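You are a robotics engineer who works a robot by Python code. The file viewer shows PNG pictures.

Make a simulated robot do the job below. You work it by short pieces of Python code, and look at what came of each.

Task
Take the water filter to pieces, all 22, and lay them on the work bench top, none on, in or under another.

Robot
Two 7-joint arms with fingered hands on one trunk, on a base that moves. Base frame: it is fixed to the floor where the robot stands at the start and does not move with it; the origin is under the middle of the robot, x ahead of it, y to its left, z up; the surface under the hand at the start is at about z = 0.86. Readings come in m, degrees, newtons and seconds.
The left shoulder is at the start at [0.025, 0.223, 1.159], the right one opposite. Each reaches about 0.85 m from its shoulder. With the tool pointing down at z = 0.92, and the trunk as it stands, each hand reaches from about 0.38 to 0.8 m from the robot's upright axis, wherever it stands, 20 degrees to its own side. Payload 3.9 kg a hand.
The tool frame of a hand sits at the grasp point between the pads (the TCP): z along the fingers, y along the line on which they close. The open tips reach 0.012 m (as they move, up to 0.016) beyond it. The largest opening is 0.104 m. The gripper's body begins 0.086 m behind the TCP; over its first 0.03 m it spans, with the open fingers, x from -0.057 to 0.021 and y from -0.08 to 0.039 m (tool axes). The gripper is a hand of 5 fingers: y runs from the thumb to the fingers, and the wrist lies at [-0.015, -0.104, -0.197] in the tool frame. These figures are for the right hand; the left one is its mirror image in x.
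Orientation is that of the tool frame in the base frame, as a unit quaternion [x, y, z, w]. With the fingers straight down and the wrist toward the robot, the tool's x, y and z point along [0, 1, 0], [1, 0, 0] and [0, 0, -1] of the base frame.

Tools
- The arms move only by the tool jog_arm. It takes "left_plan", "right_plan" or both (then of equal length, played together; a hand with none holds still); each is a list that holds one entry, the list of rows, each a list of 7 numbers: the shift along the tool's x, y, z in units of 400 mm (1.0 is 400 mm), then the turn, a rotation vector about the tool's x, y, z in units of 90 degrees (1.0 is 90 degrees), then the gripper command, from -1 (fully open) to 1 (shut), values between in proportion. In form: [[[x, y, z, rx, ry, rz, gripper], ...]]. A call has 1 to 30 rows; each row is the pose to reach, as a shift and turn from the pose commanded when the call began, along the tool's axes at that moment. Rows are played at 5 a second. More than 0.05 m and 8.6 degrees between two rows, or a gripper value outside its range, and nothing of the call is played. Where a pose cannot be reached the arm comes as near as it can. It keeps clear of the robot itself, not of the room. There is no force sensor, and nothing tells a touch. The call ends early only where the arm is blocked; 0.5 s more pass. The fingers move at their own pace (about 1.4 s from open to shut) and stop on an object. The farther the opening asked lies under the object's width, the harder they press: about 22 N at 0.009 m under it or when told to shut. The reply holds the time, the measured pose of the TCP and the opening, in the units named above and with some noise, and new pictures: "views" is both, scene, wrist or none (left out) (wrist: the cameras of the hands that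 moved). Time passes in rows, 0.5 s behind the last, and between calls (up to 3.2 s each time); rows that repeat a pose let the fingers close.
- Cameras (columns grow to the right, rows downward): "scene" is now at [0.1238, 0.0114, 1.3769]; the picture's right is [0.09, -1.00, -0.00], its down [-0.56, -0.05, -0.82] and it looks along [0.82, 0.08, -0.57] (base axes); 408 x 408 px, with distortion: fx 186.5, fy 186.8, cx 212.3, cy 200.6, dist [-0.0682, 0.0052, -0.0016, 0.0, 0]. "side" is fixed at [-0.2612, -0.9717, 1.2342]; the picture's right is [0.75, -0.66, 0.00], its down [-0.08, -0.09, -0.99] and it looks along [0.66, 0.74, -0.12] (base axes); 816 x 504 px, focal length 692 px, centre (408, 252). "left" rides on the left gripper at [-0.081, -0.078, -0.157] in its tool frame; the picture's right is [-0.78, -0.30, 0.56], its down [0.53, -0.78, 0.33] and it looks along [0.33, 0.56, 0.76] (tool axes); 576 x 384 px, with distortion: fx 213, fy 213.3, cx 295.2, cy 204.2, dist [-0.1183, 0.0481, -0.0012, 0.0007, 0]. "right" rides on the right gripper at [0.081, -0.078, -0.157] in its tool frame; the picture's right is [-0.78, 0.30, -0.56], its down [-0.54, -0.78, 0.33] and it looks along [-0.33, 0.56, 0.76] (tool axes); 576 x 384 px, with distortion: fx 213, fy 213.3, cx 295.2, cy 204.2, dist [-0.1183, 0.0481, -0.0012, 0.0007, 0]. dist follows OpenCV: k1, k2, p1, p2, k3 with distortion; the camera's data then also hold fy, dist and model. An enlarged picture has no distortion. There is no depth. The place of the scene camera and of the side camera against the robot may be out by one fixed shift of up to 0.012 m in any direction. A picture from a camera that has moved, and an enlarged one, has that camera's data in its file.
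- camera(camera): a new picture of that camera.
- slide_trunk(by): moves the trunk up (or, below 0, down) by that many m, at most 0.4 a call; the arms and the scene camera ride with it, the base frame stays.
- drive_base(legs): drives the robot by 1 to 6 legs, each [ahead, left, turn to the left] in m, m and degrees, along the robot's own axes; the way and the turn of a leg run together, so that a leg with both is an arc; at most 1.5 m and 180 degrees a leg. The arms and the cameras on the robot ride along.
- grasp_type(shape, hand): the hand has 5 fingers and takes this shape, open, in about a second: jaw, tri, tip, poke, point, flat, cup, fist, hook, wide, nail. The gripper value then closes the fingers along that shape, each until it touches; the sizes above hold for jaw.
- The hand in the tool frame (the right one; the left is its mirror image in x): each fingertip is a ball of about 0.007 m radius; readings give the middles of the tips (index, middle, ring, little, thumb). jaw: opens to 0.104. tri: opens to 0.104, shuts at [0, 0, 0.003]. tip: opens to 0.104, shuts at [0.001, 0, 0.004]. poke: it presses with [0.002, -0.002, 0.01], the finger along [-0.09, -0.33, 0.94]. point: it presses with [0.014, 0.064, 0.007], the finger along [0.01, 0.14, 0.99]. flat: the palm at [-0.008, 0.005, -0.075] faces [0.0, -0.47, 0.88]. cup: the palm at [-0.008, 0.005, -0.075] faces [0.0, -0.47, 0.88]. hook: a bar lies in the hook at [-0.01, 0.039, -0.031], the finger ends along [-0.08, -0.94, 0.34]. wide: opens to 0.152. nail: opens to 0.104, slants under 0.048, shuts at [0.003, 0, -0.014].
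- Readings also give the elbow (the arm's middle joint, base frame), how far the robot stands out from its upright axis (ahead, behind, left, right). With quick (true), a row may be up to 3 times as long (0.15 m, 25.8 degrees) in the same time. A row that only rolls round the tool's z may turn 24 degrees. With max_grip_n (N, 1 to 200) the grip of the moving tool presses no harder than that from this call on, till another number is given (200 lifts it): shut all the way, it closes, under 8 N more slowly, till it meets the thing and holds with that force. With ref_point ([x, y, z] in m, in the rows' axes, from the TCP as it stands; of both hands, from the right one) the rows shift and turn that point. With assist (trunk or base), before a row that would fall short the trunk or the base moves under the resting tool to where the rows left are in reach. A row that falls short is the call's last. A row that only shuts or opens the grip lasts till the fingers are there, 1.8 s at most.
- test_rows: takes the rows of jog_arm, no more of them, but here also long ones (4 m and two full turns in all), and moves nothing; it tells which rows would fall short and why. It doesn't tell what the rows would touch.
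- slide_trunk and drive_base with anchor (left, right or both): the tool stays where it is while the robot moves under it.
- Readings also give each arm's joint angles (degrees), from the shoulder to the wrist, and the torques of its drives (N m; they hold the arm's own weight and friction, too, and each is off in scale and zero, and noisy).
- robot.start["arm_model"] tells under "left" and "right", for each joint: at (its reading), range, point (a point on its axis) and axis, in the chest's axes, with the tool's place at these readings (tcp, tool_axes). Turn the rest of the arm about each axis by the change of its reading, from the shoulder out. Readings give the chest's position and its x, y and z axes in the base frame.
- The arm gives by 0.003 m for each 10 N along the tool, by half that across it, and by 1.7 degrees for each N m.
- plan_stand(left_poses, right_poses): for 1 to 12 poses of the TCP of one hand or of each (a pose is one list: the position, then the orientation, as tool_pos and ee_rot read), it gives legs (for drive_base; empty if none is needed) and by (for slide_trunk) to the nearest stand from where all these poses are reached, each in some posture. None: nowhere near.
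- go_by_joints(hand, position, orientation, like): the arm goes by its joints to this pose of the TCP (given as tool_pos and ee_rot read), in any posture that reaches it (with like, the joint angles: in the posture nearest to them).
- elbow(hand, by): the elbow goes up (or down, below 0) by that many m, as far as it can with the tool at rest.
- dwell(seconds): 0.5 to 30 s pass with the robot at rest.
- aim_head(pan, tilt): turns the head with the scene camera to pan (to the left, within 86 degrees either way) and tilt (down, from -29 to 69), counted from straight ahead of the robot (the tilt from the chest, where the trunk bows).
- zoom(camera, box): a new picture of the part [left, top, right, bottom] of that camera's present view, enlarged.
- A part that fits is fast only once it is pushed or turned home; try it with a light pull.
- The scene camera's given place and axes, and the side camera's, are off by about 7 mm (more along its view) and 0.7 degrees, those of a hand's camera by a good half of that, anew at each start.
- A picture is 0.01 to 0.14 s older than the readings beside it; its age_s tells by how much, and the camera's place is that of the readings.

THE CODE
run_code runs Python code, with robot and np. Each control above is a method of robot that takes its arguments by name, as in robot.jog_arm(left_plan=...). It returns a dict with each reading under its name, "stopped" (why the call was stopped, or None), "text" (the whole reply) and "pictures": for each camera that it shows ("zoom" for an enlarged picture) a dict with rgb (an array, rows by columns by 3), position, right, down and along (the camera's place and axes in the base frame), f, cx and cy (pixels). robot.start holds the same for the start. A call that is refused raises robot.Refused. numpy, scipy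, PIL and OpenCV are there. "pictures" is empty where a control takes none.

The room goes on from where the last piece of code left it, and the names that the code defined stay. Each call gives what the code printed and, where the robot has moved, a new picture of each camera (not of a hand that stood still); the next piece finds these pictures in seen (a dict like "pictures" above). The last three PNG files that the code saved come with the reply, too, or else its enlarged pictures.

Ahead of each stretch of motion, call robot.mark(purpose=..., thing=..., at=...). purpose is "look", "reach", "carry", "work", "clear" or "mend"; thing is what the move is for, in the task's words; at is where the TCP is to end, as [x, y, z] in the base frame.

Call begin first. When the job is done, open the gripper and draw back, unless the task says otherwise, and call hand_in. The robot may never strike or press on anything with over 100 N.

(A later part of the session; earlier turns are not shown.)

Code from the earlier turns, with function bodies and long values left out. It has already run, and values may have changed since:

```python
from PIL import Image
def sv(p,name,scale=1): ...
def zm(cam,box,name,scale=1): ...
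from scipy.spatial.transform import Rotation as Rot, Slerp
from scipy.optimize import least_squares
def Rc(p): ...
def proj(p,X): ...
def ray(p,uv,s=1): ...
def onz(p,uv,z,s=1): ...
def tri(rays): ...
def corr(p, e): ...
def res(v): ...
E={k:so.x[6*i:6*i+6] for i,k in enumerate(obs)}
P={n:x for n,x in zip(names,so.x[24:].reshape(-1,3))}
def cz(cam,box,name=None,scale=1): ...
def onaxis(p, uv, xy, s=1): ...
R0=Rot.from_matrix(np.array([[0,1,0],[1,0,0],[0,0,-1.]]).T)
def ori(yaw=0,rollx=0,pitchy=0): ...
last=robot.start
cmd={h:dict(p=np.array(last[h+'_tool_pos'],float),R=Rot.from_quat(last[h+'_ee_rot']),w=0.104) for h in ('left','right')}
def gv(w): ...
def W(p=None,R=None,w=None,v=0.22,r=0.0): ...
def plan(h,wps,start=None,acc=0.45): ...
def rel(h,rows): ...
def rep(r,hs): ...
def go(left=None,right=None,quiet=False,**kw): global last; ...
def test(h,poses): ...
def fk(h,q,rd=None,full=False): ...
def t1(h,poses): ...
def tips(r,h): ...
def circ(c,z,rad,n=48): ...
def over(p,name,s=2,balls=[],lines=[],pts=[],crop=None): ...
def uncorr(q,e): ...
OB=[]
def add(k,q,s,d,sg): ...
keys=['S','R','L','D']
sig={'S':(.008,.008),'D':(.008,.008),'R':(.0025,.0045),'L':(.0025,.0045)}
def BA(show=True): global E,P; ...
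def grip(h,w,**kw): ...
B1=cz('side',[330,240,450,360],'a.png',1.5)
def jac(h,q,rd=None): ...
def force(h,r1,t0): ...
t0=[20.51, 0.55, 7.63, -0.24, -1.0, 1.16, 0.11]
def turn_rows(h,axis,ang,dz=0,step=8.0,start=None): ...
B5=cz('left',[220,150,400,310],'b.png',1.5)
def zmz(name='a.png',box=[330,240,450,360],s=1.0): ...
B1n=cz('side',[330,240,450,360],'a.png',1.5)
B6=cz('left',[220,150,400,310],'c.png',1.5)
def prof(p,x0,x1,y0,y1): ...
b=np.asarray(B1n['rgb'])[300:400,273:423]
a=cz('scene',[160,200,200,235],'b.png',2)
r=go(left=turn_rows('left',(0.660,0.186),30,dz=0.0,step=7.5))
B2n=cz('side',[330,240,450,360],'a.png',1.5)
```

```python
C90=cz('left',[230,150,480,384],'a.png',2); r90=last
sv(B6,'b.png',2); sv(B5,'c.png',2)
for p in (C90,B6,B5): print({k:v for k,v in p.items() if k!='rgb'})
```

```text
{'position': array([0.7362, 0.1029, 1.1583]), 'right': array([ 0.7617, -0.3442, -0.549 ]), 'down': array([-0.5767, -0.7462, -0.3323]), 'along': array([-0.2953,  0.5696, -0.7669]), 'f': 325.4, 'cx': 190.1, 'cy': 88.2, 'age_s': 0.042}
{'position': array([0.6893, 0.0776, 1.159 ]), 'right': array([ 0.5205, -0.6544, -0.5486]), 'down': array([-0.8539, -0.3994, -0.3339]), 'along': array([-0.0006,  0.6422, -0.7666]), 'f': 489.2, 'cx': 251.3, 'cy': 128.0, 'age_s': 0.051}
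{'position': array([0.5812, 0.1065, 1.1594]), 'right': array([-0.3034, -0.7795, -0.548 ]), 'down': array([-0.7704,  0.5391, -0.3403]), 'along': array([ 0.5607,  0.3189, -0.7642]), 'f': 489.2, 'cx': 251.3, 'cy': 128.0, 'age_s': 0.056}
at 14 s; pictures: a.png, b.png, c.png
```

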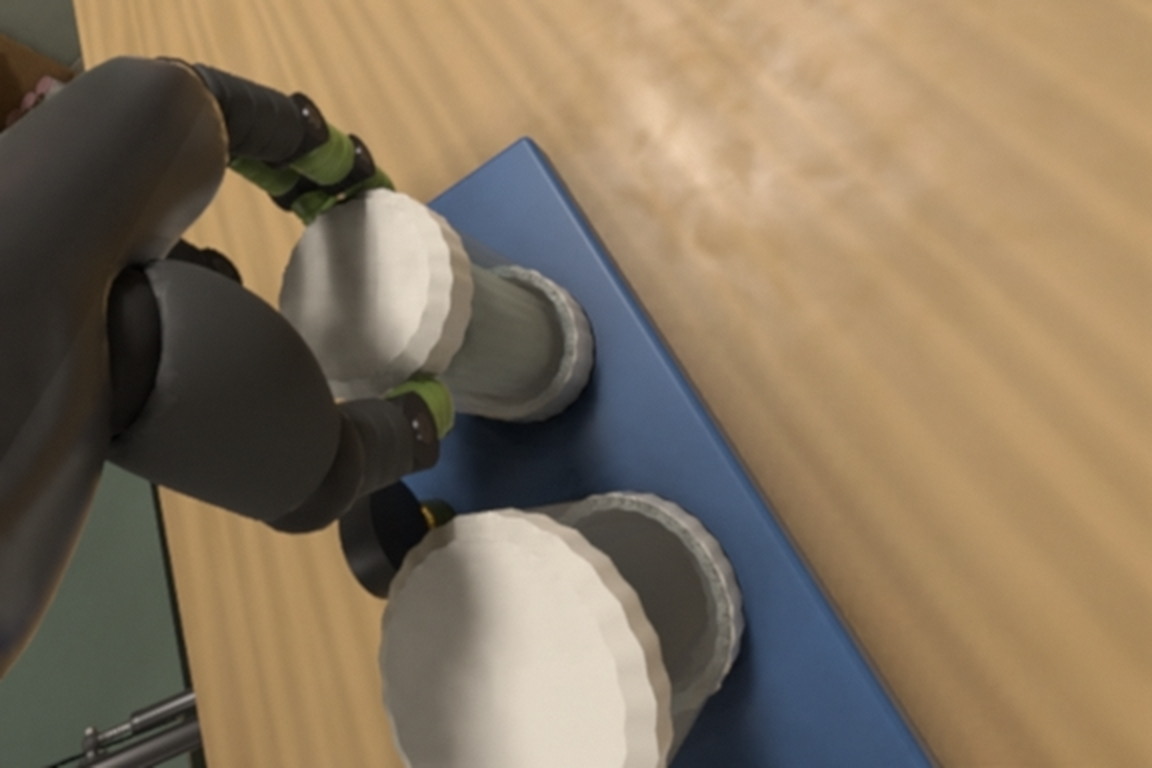

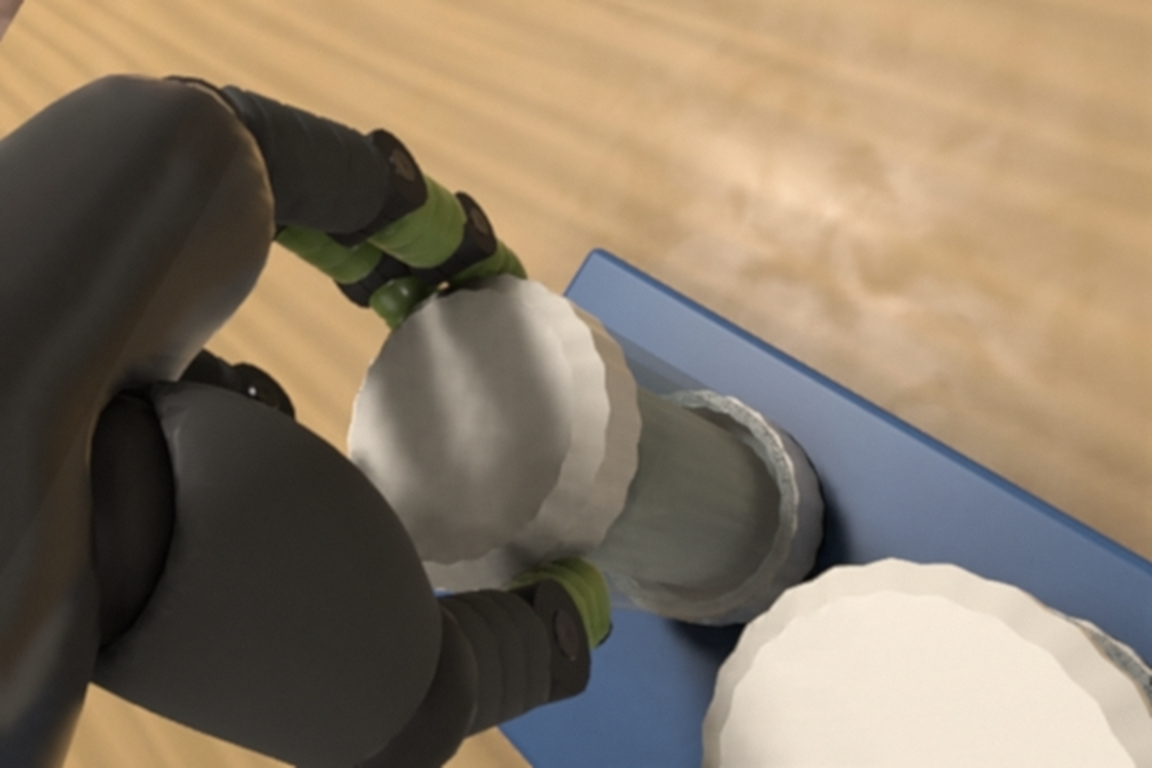

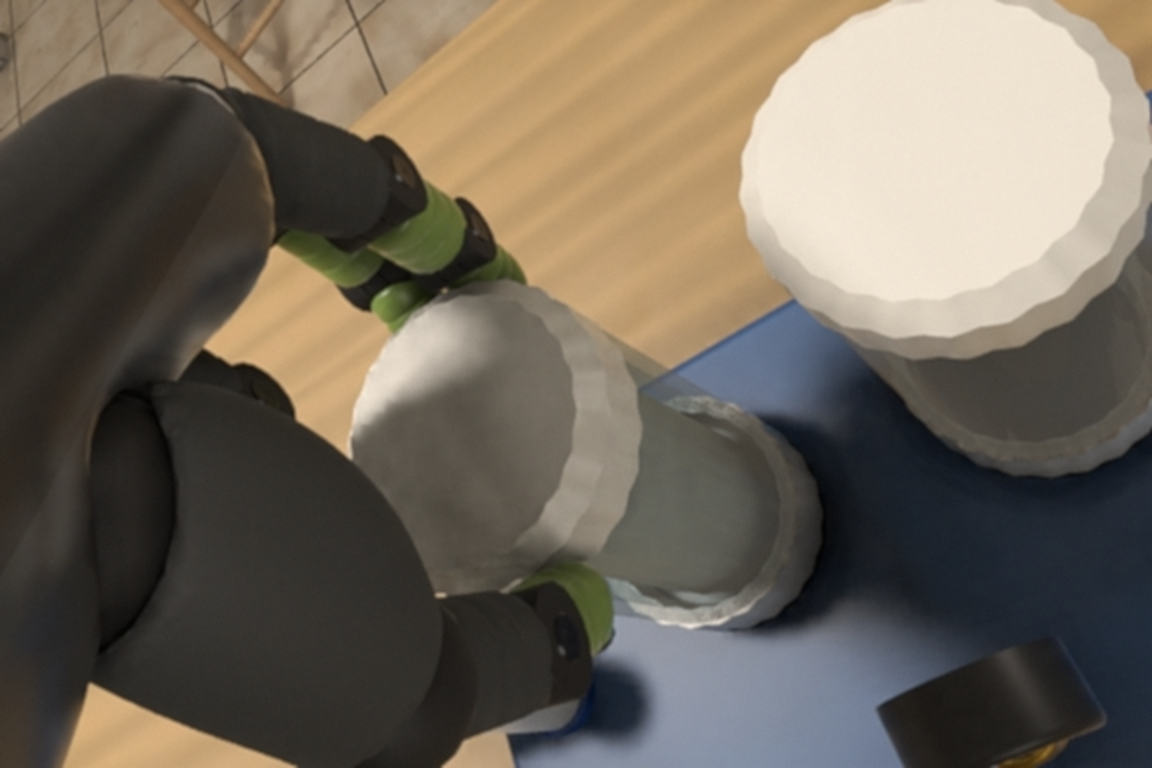

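```python
cen=np.array([0.6326,0.0965,0]); PL={n:P[n]-cen for n in P}
OB=[(k,p,s,n,uv,sg,0) for k,p,s,n,uv,sg in OB]
EP={0:np.array([0.6326,0.0965,0.]),1:np.array([0.635,0.0965,0.])}
def add(k,q,s,d,sg,ep,e=None):
    p=uncorr(q,q.get('e',E[k]) if e is None else e); p.pop('rgb',None)
    for n,uv in d: OB.append((k,p,s,n,uv,sg,ep))
add('D',B2n,1.5,dict(inl=(353,423),lev=(609,588),c2=(682,231),FL=(160,559),BR=(1166,688),IN=(262,552),OUT=(862,729),sp=(958,577),gf=(417,497)).items(),1.5,1)
add('L',B5,2,dict(c1=(463,430),c2=(934,142)).items(),4,1)
add('L',B6,2,dict(c1=(460,425),BL=(597,248)).items(),4,1)
add('L',C90,2,dict(c1=(355,287),BL=(526,137)).items(),3,1)
def wp(x,ep): e=EP[ep] if not isinstance(ep,np.ndarray) else ep; c,s_=np.cos(e[2]),np.sin(e[2]); return np.array([e[0]+c*x[0]-s_*x[1],e[1]+s_*x[0]+c*x[1],x[2]])
EXTRA=[('c1',1,np.array([0.6607,0.186]),0.001)]
def BA(show=True):
    global E,PL,EP
    nm=list(PL); eps=list(EP); ne=len(eps)
    def res(v):
        ee=v[24:24+3*ne].reshape(-1,3); X=v[24+3*ne:].reshape(-1,3); out=[]; cache={}
        g=lambda n:X[nm.index(n)]
        for k,p,s,n,uv,sg,ep in OB:
            i=keys.index(k)
            if id(p) not in cache: cache[id(p)]=corr(p,v[6*i:6*i+6])
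            out+=list((proj(cache[id(p)],wp(g(n),ee[eps.index(ep)]) if isinstance(n,str) else n)[0]*s-uv)/sg)
        for i,k in enumerate(keys): out+=list(v[6*i:6*i+3]/sig[k][0])+list(v[6*i+3:6*i+6]/sig[k][1])
        out+=[(g('c1')[2]-g('c2')[2])/.0003,(g('c3')[2]-g('c2')[2])/.0003,(g('IN')[2]-g('OUT')[2])/.0003,(g('FL')[2]-g('BL')[2])/.0007,(g('FR')[2]-g('BR')[2])/.0007]
        out+=list(np.array([g('c2')[1],g('c1')[1]+g('c3')[1],g('c1')[0]-g('c2')[0],g('c3')[0]-g('c2')[0],g('inl')[0],g('sp')[0],g('inl')[1]+g('sp')[1],g('FL')[0]-g('FR')[0],g('BL')[0]-g('BR')[0],g('FL')[1]-g('BL')[1],g('FR')[1]-g('BR')[1]])/.0003)
        for n,ep,xy,sg in EXTRA: out+=list((wp(g(n),ee[eps.index(ep)])[:len(xy)]-xy)/sg)
        return np.array(out)
    so=least_squares(res,np.r_[np.concatenate([E[k] for k in keys]),np.array([EP[e] for e in eps]).ravel(),np.array([PL[n] for n in nm]).ravel()],x_scale=0.01,loss='soft_l1',f_scale=2)
    E={k:so.x[6*i:6*i+6] for i,k in enumerate(keys)}; EP={e:x for e,x in zip(eps,so.x[24:24+3*ne].reshape(-1,3))}; PL={n:x for n,x in zip(nm,so.x[24+3*ne:].reshape(-1,3))}
    if show:
        print(so.cost,E,EP)
        for n in PL: print(n,PL[n],wp(PL[n],eps[-1]))
    return so
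def cz(cam,box,name=None,scale=1):
    p=robot.zoom(camera=cam,box=[int(b) for b in box])['pictures']['zoom']
    k={'scene':'S','side':'D','right':'R','left':'L'}[cam]
    q=corr(p,E[k]); q['e']=E[k].copy(); q['k']=k
    if name: sv(q,name,scale)
    return q
so=BA(); print(np.round(so.fun[2*(len(OB)-27):2*len(OB)].reshape(-1,2).T,1),so.fun[-2:])
```

```text
57.83368309789379 {'S': array([ 0.0013,  0.0159, -0.0024, -0.0032,  0.0073, -0.0099]), 'R': array([ 0.0023, -0.0004,  0.0035, -0.0032, -0.0035, -0.0036]), 'L': array([-0.0024, -0.0018,  0.0112,  0.007 ,  0.0091,  0.0026]), 'D': array([-0.0026,  0.0097, -0.0017,  0.0057, -0.0016, -0.003 ])} {0: array([ 0.6354,  0.0972, -0.002 ]), 1: array([ 0.6375,  0.0967, -0.0162])}
c1 [0.0205 0.0893 1.0174] [0.6595 0.1857 1.0174]
c2 [ 0.0203 -0.0002  1.0174] [0.6579 0.0963 1.0174]
c3 [ 0.02   -0.0892  1.0174] [0.6561 0.0072 1.0174]
inl [-0.      0.1545  0.933 ] [0.64   0.2513 0.933 ]
lev [-0.0458 -0.0448  0.9156] [0.591  0.0527 0.9156]
FL [-0.0678  0.1755  0.8905] [0.5726 0.2733 0.8905]
FR [-0.0677 -0.1758  0.8913] [ 0.567  -0.0779  0.8913]
BL [0.0679 0.1756 0.8908] [0.7083 0.2713 0.8908]
BR [ 0.0679 -0.1758  0.8913] [ 0.7026 -0.0802  0.8913]
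IN [-0.0395  0.1551  0.8919] [0.6006 0.2525 0.8919]
OUT [-0.0392 -0.155   0.892 ] [ 0.5959 -0.0576  0.892 ]
gf [-0.0536  0.0447  0.9311] [0.5847 0.1423 0.9311]
sp [ 0.     -0.1545  0.9324] [ 0.6351 -0.0577  0.9324]
[[ 0.  -0.5 -0.2  1.4  1.7  0.3 -1.1 -0.  -0.3 -0.3 -0.  -0.1  1.1  0.1 -1.   0.8  0.1  0.1 -0.1  0.4  0.6  0.7 -0.2  0.2 -0.3 -2.1  0. ]
 [-0.3 -0.9 -1.3  1.3  0.6 -0.2 -1.1  0.8 -0.2 -1.1  0.6 -0.1 -0.2  0.5 -0.6 -0.5 -0.6  0.4  0.4 -1.1  0.4  0.2  2.  -0.2 -0.5  0.  -1. ]] [-1.2238 -0.3198]
at 14 s; pictures: none, as the robot has not moved
```

```python
def yaw_of(h): return (cmd[h]['R']*R0.inv()).as_rotvec(degrees=True)[2]
def roll_rows(p,y0,y1,w,step=15):
    n=max(2,int(np.ceil(abs(y1-y0)/step*1.35))); t=np.arange(1,n+1)/n
    # trapezoid ease
    a=0.25; s=np.where(t<a,t*t/(2*a),np.where(t>1-a,1-a-(1-t)**2/(2*a),t-a/2))/(1-a)
    return [(np.array(p,float),ori(y0+(y1-y0)*x),w) for x in s]
def restroke(h,axis,z,y0,y1,wo=0.074,pull=0.005):
    p=np.array([axis[0],axis[1],z]); y=yaw_of(h)
    go(**{h:[(p,ori(y),wo)]*3+roll_rows(p,y,y0,wo)},quiet=True)
    r=grip(h,0.0,quiet=True); z0=r[h+'_tool_pos'][2]
    r=go(**{h:roll_rows(p,y0,y1,0.0)+[(p+[0,0,pull],ori(y1),0.0)]*2})
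    print('rise',round(r[h+'_tool_pos'][2]-z0,4),r[h+'_fingertips']); return r
robot.mark(purpose='work',thing='sediment housing of the water filter',at=[0.660,0.186,1.002])
r=restroke('left',(0.660,0.186),1.002,-60,65,pull=0.006)
B2n=cz('side',[330,240,450,360],'a.png',1.5)
print(np.round(prof(B2n,338,353,362,390)))
```

```text
tips [[-0.0087, 0.0311, 0.0036], [0.0093, 0.032, 0.0032], [0.0246, -0.0066, -0.057], [0.0361, -0.0076, -0.064], [0.0002, -0.0341, 0.0028]]
left t 22.8 pos [0.6608 0.1859 1.005 ] err mm [ 0.8 -0.1 -3. ] deg [-0.  -0.2 -2.5] w 0.0457 q [92.7, 12.2, -77.2, 52.2, 44.1, -104.6, 93.6] tq [26.99, 0.26, 6.46, 1.62, -1.39, -0.86, 0.07]
rise 0.0022 [[-0.0087, 0.0311, 0.0036], [0.0083, 0.0328, 0.0039], [0.025, -0.0034, -0.0663], [0.0371, -0.0052, -0.0718], [-0.0017, -0.0342, 0.0037]]
[48. 47. 46. 45. 44. 44. 42. 41. 38. 36. 39. 34. 42. 13.  1.  2.  3.  3.  3.  3.  3.  4.  0. 19. 21. 23. 26. 28.]
at 23 s; pictures: scene, left, side, a.png
```

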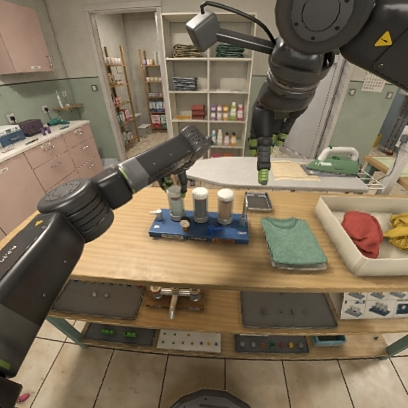

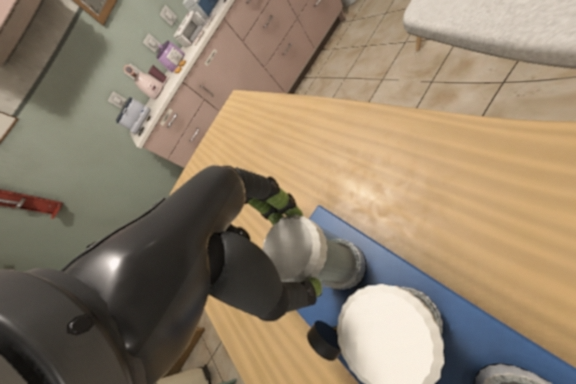

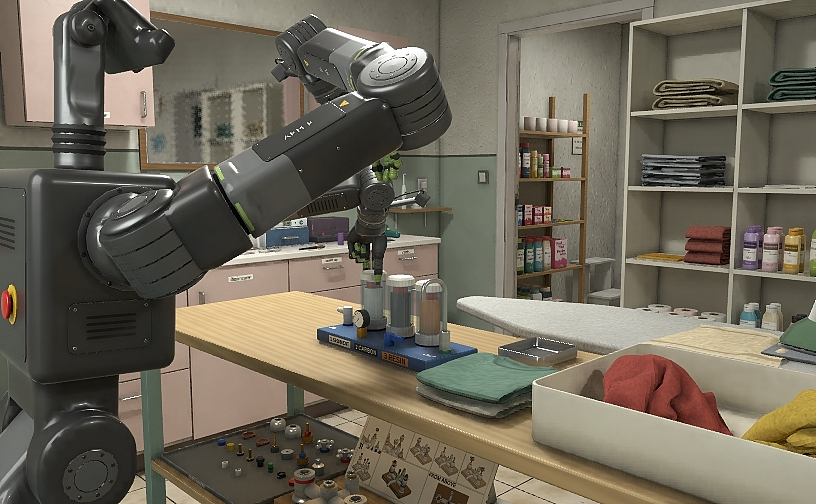

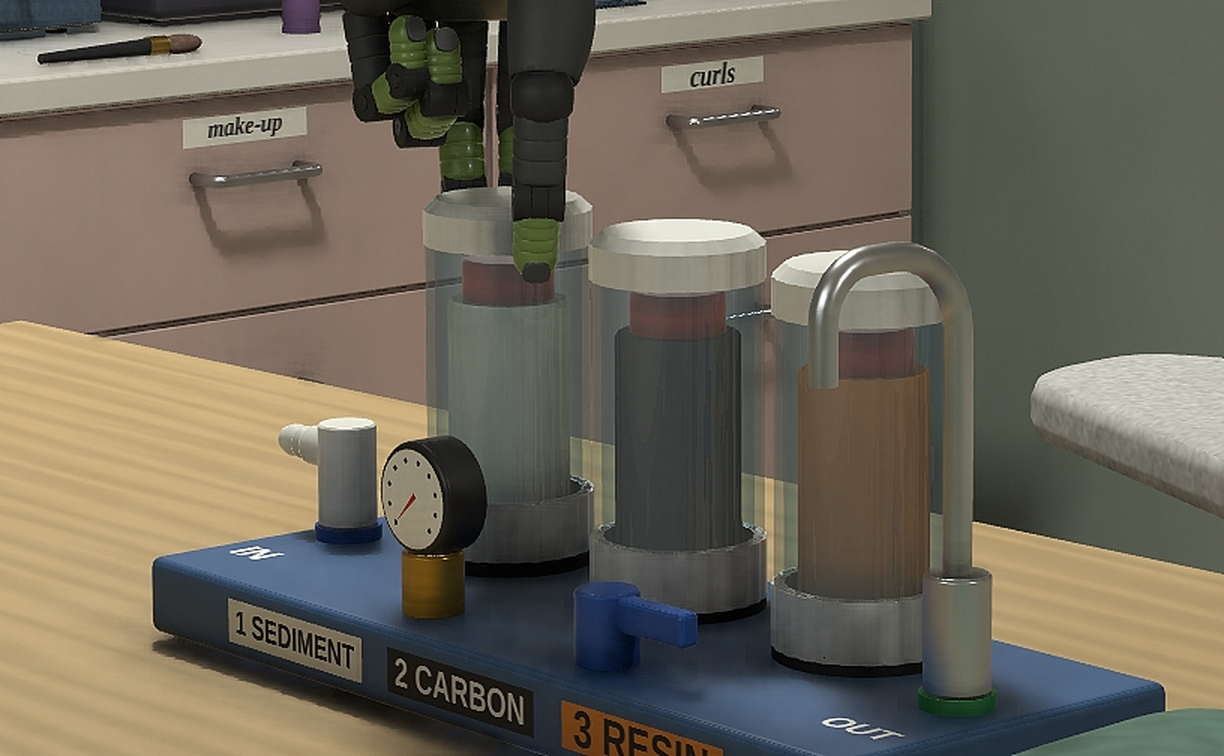

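```python
r=restroke('left',(0.659,0.186),1.003,-60,62,pull=0.006)
B2n=cz('side',[330,240,450,360],'a.png',1)
print(np.round(prof(B2n,338,353,358,390)))
```

```text
tips [[-0.0092, 0.0302, 0.0044], [0.0091, 0.0314, 0.0037], [0.0256, -0.0058, -0.0643], [0.0361, -0.0063, -0.0688], [0.0001, -0.0361, 0.0031]]
left t 31.1 pos [0.6591 0.1856 1.0046] err mm [ 0.1 -0.4 -4.4] deg [ 0.2 -0.3 -2.5] w 0.0453 q [92.7, 13.9, -78.4, 55.3, 45.1, -103.2, 92.6] tq [29.26, -0.29, 7.87, 1.67, -1.65, -0.44, 0.07]
rise 0.0021 [[-0.0093, 0.031, 0.0042], [0.0092, 0.0319, 0.0051], [0.0246, -0.0034, -0.065], [0.0369, -0.0053, -0.0706], [-0.0009, -0.0326, 0.0029]]
[52. 52. 50. 49. 49. 47. 46. 45. 43. 43. 42. 39. 37. 32. 36. 30.  6. 13.  1.  2.  3.  3.  3.  2.  3.  3.  0. 17. 22. 23. 25. 28.]
at 31 s; pictures: scene, left, side, a.png
```

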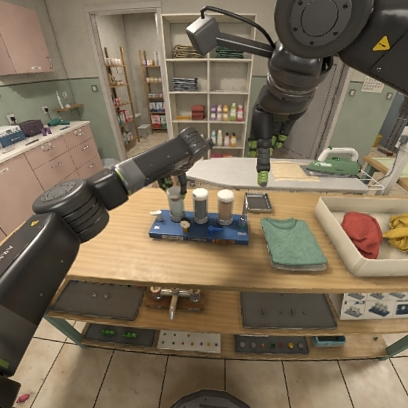

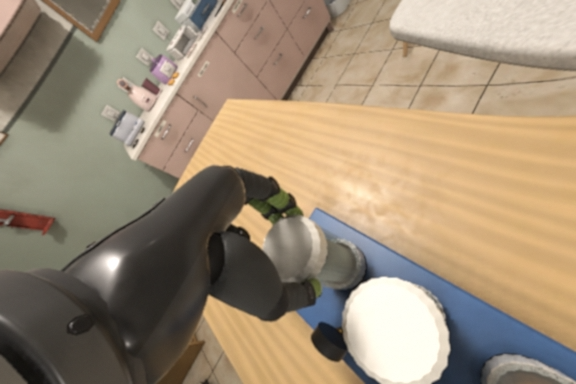

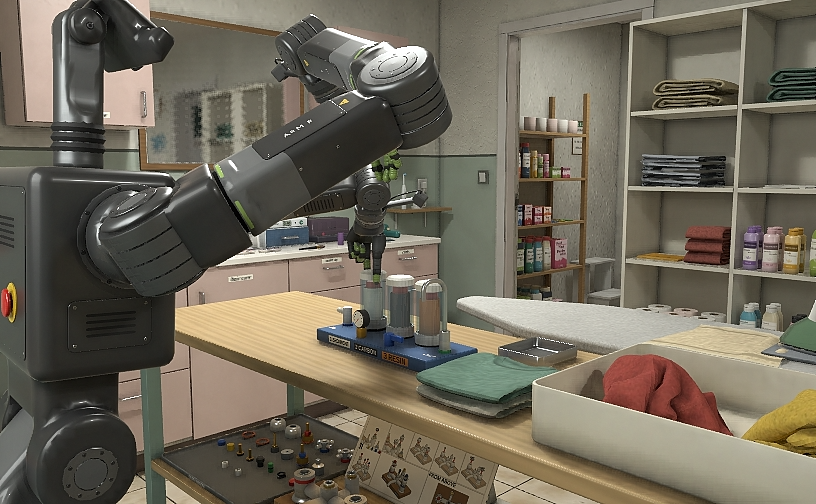

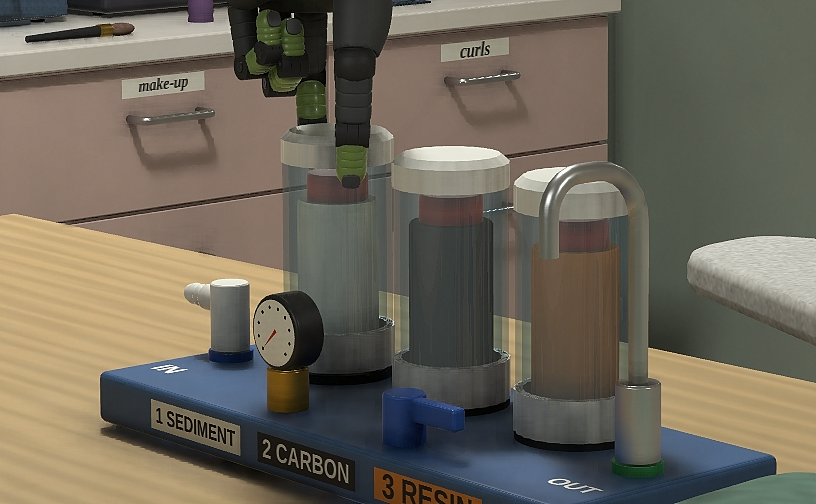

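```python
cmd['left']['R']=Rot.from_euler('z',-2.5,degrees=True)*cmd['left']['R']
def restroke(h,axis,z,y0,y1,wo=0.074,pull=0.005):
    p=np.array([axis[0],axis[1],z]); y=yaw_of(h)
    go(**{h:[(p,ori(y),wo)]*2+roll_rows(p,y,y0,wo)},quiet=True)
    c=cmd[h]; r=go(**{h:[(c['p'],c['R'],0.0)]},quiet=True); z0=r[h+'_tool_pos'][2]
    r=go(**{h:roll_rows(p,y0,y1,0.0)+[(p+[0,0,pull],ori(y1),0.0)]})
    rise=r[h+'_tool_pos'][2]-z0
    print('rise',round(rise,4),np.array(r[h+'_fingertips'])[[0,1,4]].tolist()); return rise
for i in range(2):
    rise=restroke('left',(0.6585,0.186),1.004+i*0.0007,-58,64,pull=0.006)
    p_=cz('side',[330,240,450,360]); print(np.round(prof(p_,338,353,358,390)))
    if rise>0.004: break
B2n=cz('side',[330,240,450,360],'a.png',1)
```

```text
left t 39.2 pos [0.6578 0.1876 1.0074] err mm [-0.7  1.6 -2.6] deg [ 0.4  0.  -0.1] w 0.046 q [93.6, 11.7, -79.6, 50.8, 46.0, -104.5, 94.8] tq [25.37, -1.88, 6.9, 1.7, -0.89, 0.26, 0.14]
rise 0.0019 [[-0.009, 0.0312, 0.0039], [0.01, 0.0314, 0.0035], [-0.001, -0.0344, 0.0032]]
[51. 51. 50. 50. 49. 48. 46. 45. 45. 45. 44. 37. 40. 42. 14. 10. 12. 14.  2.  2.  3.  3.  3.  3.  3.  3.  0. 17. 22. 24. 27. 30.]
left t 46.5 pos [0.6579 0.1879 1.0071] err mm [-0.6  1.9 -3.6] deg [ 0.2 -0.2  0.1] w 0.046 q [94.5, 11.9, -81.0, 51.1, 47.7, -104.2, 95.6] tq [26.57, -1.76, 6.62, 1.8, -1.0, -0.84, -0.06]
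rise 0.001 [[-0.008, 0.0304, 0.0039], [0.0077, 0.0313, 0.004], [0.0006, -0.0345, 0.003]]
[51. 52. 50. 51. 50. 48. 47. 47. 45. 44. 47. 43. 35.  7. 13. 13. 12. 15.  2.  3.  2.  2.  2.  2.  2.  2.  0. 16. 22. 23. 28. 30.]
at 47 s; pictures: scene, left, side, a.png
```

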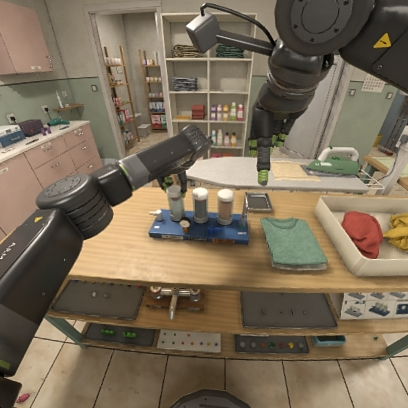

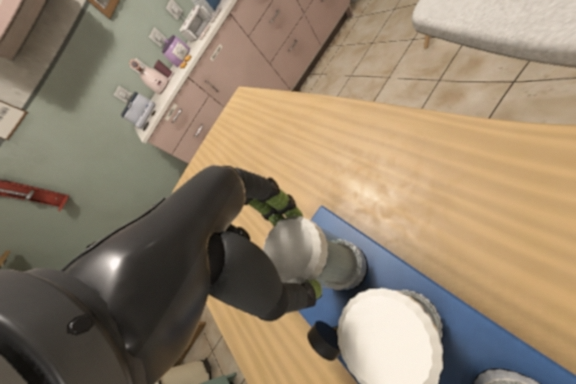

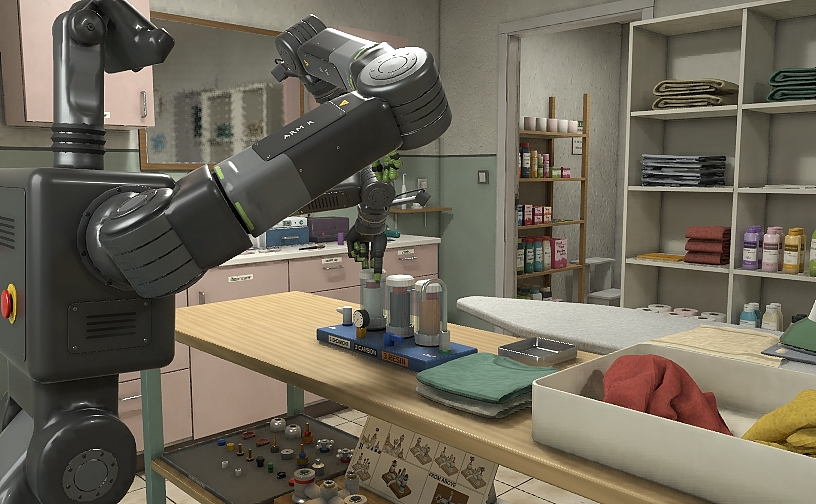

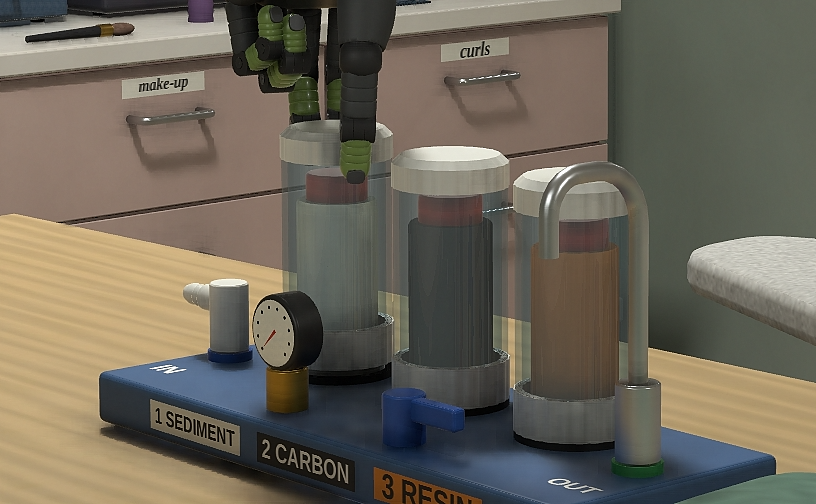

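```python
for i in range(2):
    rise=restroke('left',(0.6580,0.186),1.0055+i*0.0007,-58,64,pull=0.006)
    p_=cz('side',[330,240,450,360]); print(np.round(prof(p_,338,353,354,390)))
    if rise>0.004: break
B2n=cz('side',[330,240,450,360],'a.png',1)
```

```text
left t 54.2 pos [0.6588 0.1879 1.0086] err mm [ 0.8  1.9 -2.9] deg [ 0.  0. -0.] w 0.0456 q [94.4, 12.1, -81.5, 51.2, 48.2, -103.9, 95.7] tq [26.71, -1.47, 7.09, 2.11, -0.91, -0.18, 0.09]
rise 0.0017 [[-0.009, 0.031, 0.0033], [0.009, 0.0304, 0.004], [-0.0011, -0.0344, 0.003]]
[53. 52. 51. 52. 51. 51. 51. 50. 48. 47. 46. 45. 47. 45. 51.  8. 12. 14. 14. 13. 13. 16.  3.  2.  3.  2.  2.  3.  2.  3.  0. 15. 23. 25. 28. 30.]
left t 61.6 pos [0.6588 0.1884 1.009 ] err mm [ 0.8  2.4 -3.2] deg [ 0.  -0.5 -0.1] w 0.0456 q [95.0, 12.3, -83.2, 51.3, 49.6, -103.1, 96.3] tq [26.04, -2.47, 6.99, 1.07, -0.79, -0.54, 0.03]
rise 0.001 [[-0.0086, 0.0296, 0.0041], [0.009, 0.0309, 0.0038], [-0.0016, -0.0347, 0.0023]]
[51. 50. 50. 50. 50. 51. 50. 50. 48. 48. 49. 43. 53. 21. 14. 11. 12. 14. 16. 14. 14. 18.  4.  2.  2.  2.  2.  3.  3.  3.  1. 14. 23. 25. 28. 30.]
at 62 s; pictures: scene, side, a.png
```

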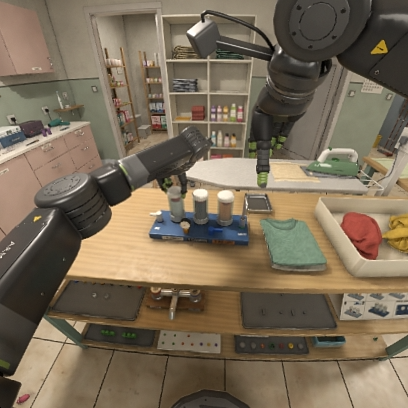

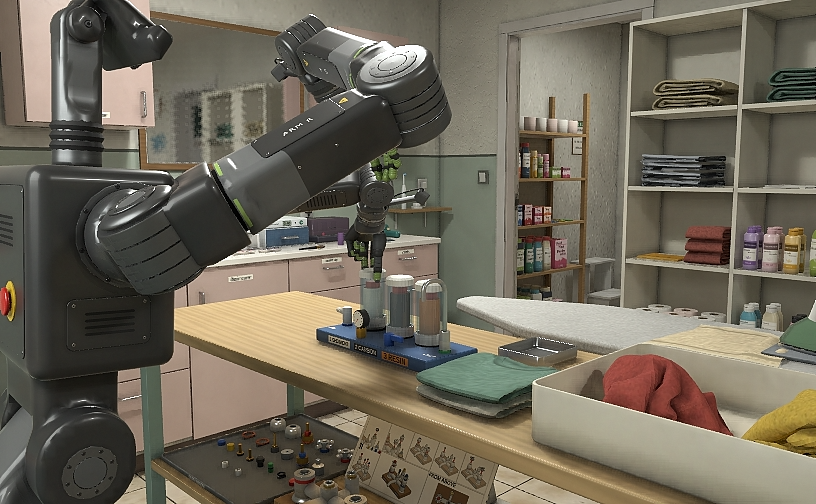

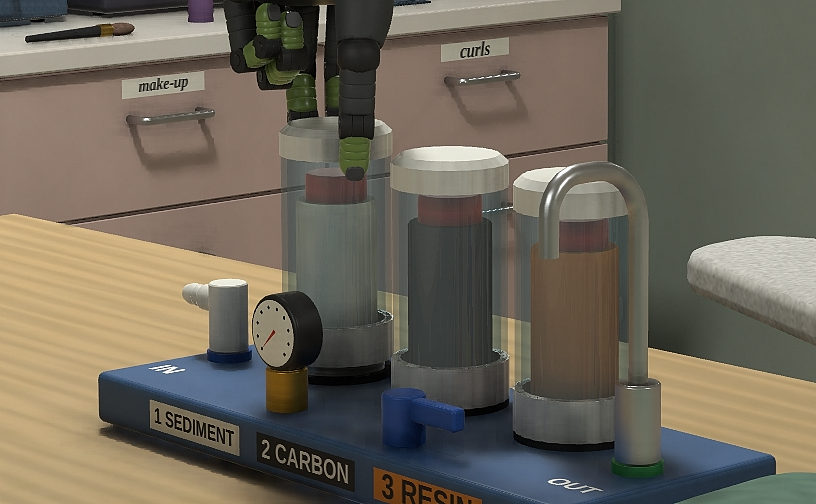

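```python
for i in range(3):
    rise=restroke('left',(0.6575,0.1855),1.007+i*0.0008,-58,64,pull=0.006)
    p_=cz('side',[330,240,450,360]); print(np.round(prof(p_,338,353,350,390)))
    if rise>0.004: break
B2n=cz('side',[345,290,405,340],'a.png',1)
```

```text
left t 69.7 pos [0.6579 0.1887 1.0097] err mm [ 0.4  3.2 -3.3] deg [ 0.   0.  -0.1] w 0.0447 q [96.5, 12.5, -86.0, 51.8, 52.6, -102.6, 97.0] tq [27.39, -3.24, 7.82, 2.07, -0.78, -0.01, 0.09]
rise 0.0021 [[-0.0101, 0.0295, 0.0041], [0.0093, 0.0307, 0.004], [-0.001, -0.0356, 0.0026]]
[57. 57. 55. 55. 54. 54. 53. 54. 52. 53. 51. 50. 48. 43. 47. 42. 11. 13. 16. 13. 12. 16. 18. 19. 22. 23.  8.  1.  3.  3.  3.  3.  3.  3.  1. 10. 26. 25. 29.
 30.]
left t 77.9 pos [0.6575 0.1886 1.0093] err mm [ 0.   3.1 -4.5] deg [ 0.3 -0.2 -0. ] w 0.045 q [96.5, 12.4, -86.6, 51.5, 52.8, -102.2, 97.4] tq [28.11, -2.61, 8.38, 1.69, -0.84, 0.2, 0.14]
rise -0.0003 [[-0.0094, 0.0286, 0.0041], [0.0088, 0.0301, 0.0034], [-0.001, -0.0345, 0.0028]]
[56. 55. 54. 55. 53. 54. 52. 52. 51. 52. 49. 46. 50. 51. 23. 12. 14. 13. 15. 13. 12. 17. 20. 23. 24. 25. 11.  1.  3.  3.  3.  3.  3.  3.  1.  9. 24. 25. 30.
 31.]
left t 85.3 pos [0.6558 0.1832 1.0173] err mm [-1.7 -2.3  2.7] deg [ 0.3 -0.2 -0.1] w 0.0456 q [97.7, 12.1, -88.0, 51.6, 54.5, -102.1, 97.6] tq [21.59, 0.33, 5.28, -0.07, -0.72, -0.21, -0.04]
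rise 0.0086 [[-0.0086, 0.0279, 0.0033], [0.0096, 0.0291, 0.0043], [0.0007, -0.0372, 0.0032]]
[50. 45. 50. 41.  7. 13. 13. 12. 13. 38. 20. 21. 24. 20. 20. 20. 22. 22. 24. 18. 20. 29. 30. 28. 27. 30. 14.  2.  4.  2.  3.  2.  2.  3.  2.  8. 20. 22. 24.
 26.]
at 85 s; pictures: scene, left, side, a.png
```

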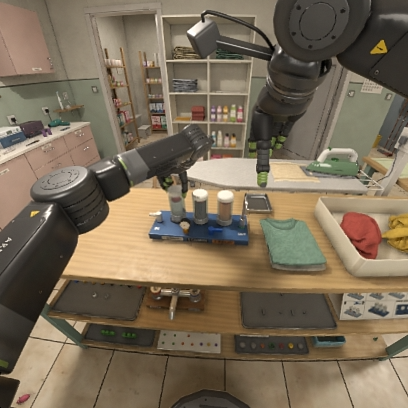

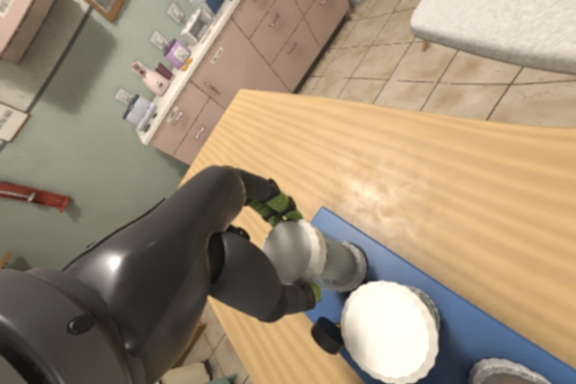

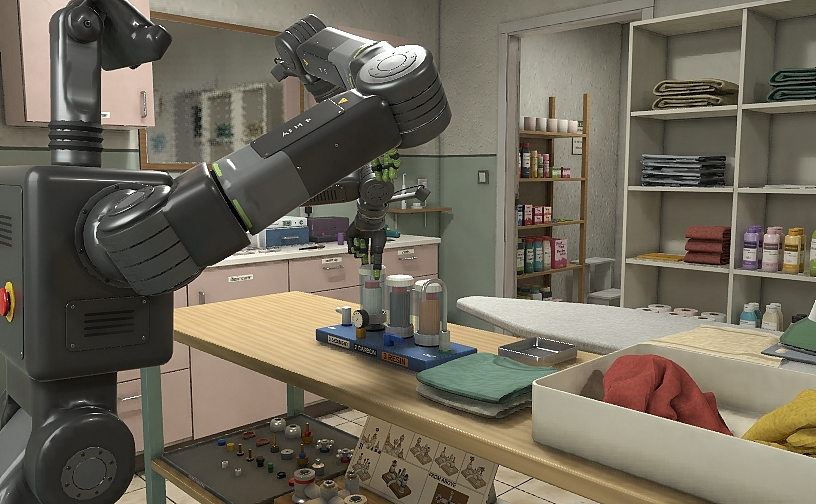

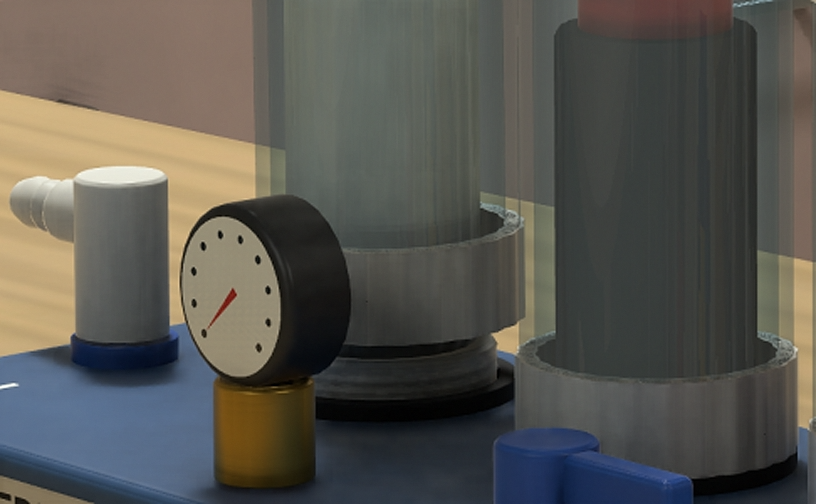

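```python
a=cz('scene',[155,180,205,230],'a.png',2)
b=cz('left',[220,170,420,330],'b.png',2)
print(t1('left',[((0.657,0.187,1.06),ori(45)),((0.657,0.187,1.125),ori(20)),((0.64,0.36,1.11),ori(20)),((0.60,0.60,1.01),ori(28)),((0.60,0.60,0.97),ori(28))]))
print(t1('left',[((0.657,0.187,1.06),ori(64)),((0.657,0.187,1.125),ori(64))]))
```

```text
every row is in reach
every row is in reach
at 85 s; pictures: scene, side, a.png, b.png
```

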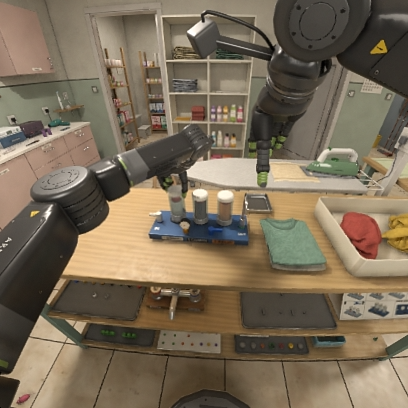

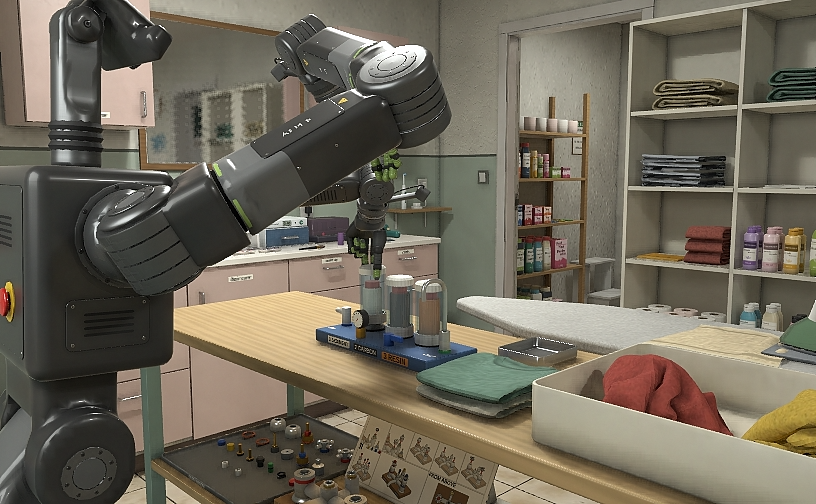

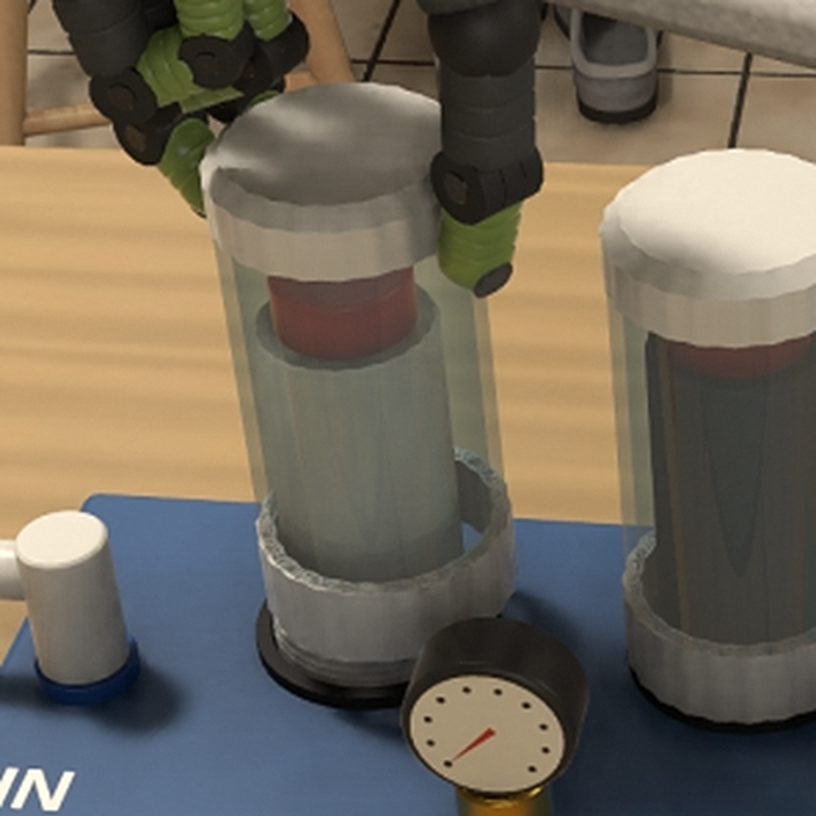

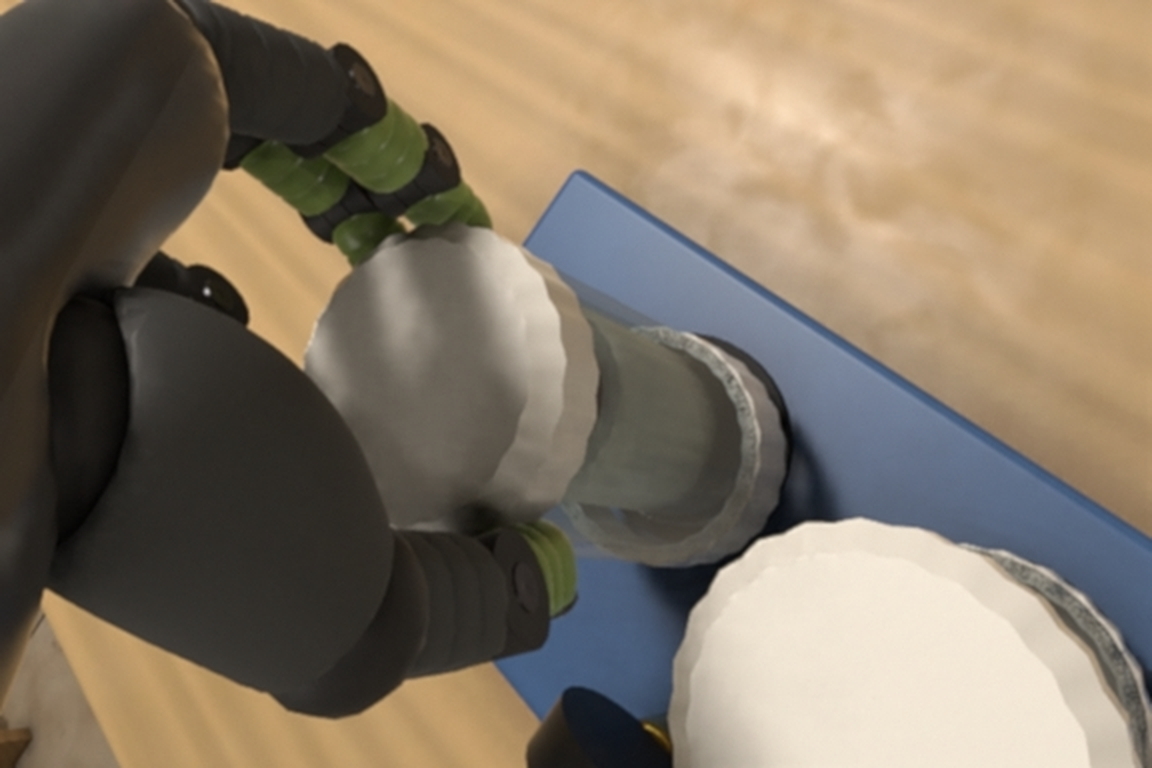

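```python
robot.mark(purpose='carry',thing='sediment housing',at=[0.60,0.60,0.971])
r=go(left=plan('left',[W((0.6595,0.190,1.025),v=0.05),W((0.6595,0.190,1.122),v=0.10)]))
a=cz('side',[330,225,450,345],'a.png',1)
```

```text
left t 87.2 pos [0.6582 0.1863 1.1246] err mm [-1.3 -3.7  2.6] deg [ 0.2 -0.2 -0.2] w 0.0448 q [107.1, 7.0, -84.3, 39.4, 54.5, -106.6, 86.1] tq [21.46, 0.34, 4.12, -0.12, -0.83, -0.02, 0.02]
at 87 s; pictures: scene, left, side, a.png
```

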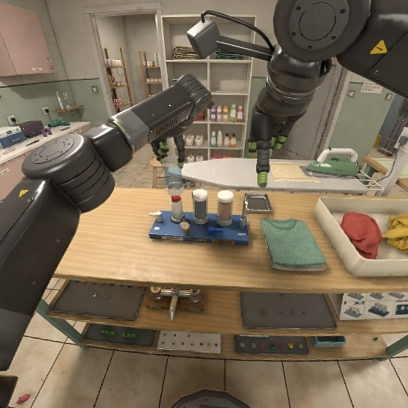

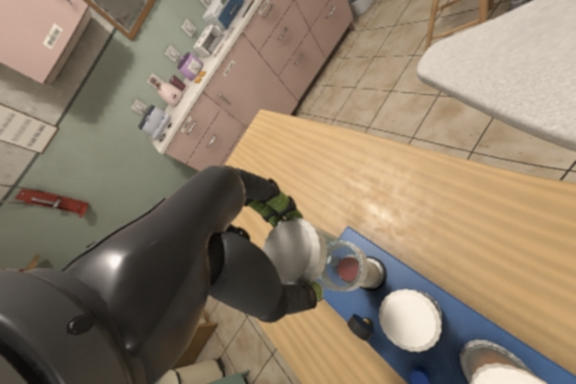

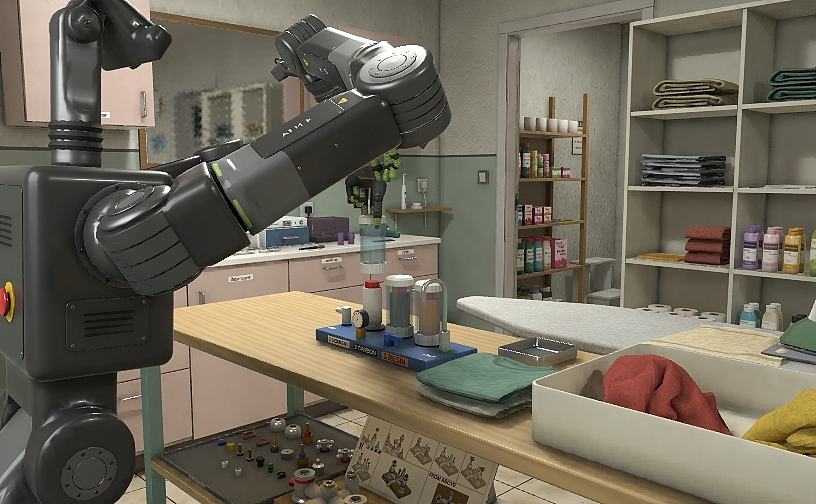

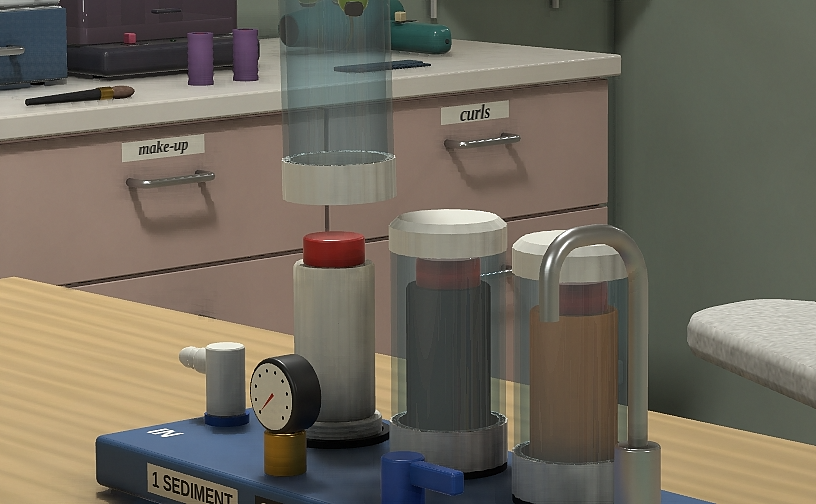

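```python
def sync(h,g=0.8):
    c=cmd[h]; c['p']=c['p']+g*(np.array(last[h+'_tool_pos'])-c['p'])
    e=(Rot.from_quat(last[h+'_ee_rot'])*c['R'].inv()).as_rotvec()
    if np.linalg.norm(e)>np.radians(0.6): c['R']=Rot.from_rotvec(e*g)*c['R']
sync('left')
r=go(left=plan('left',[W((0.645,0.34,1.122),ori(45),r=0.08),W((0.60,0.60,1.04),ori(28),r=0.05),W((0.60,0.60,0.977),v=0.1)]))
tf=r['left_joint torques']
a=cz('side',[215,235,315,330],'a.png',1)
b=cz('left',[220,170,420,330],'b.png',1.5)
```

```text
left t 90.7 pos [0.6036 0.6035 0.9771] err mm [3.6 3.5 0.1] deg [ 0.3 -0.3 -0.3] w 0.0446 q [91.0, 59.9, -81.8, 50.8, 72.1, -59.0, 21.4] tq [15.96, 0.9, 6.62, 0.29, -0.27, 0.67, 0.04]
at 91 s; pictures: scene, left, side, a.png, b.png
```

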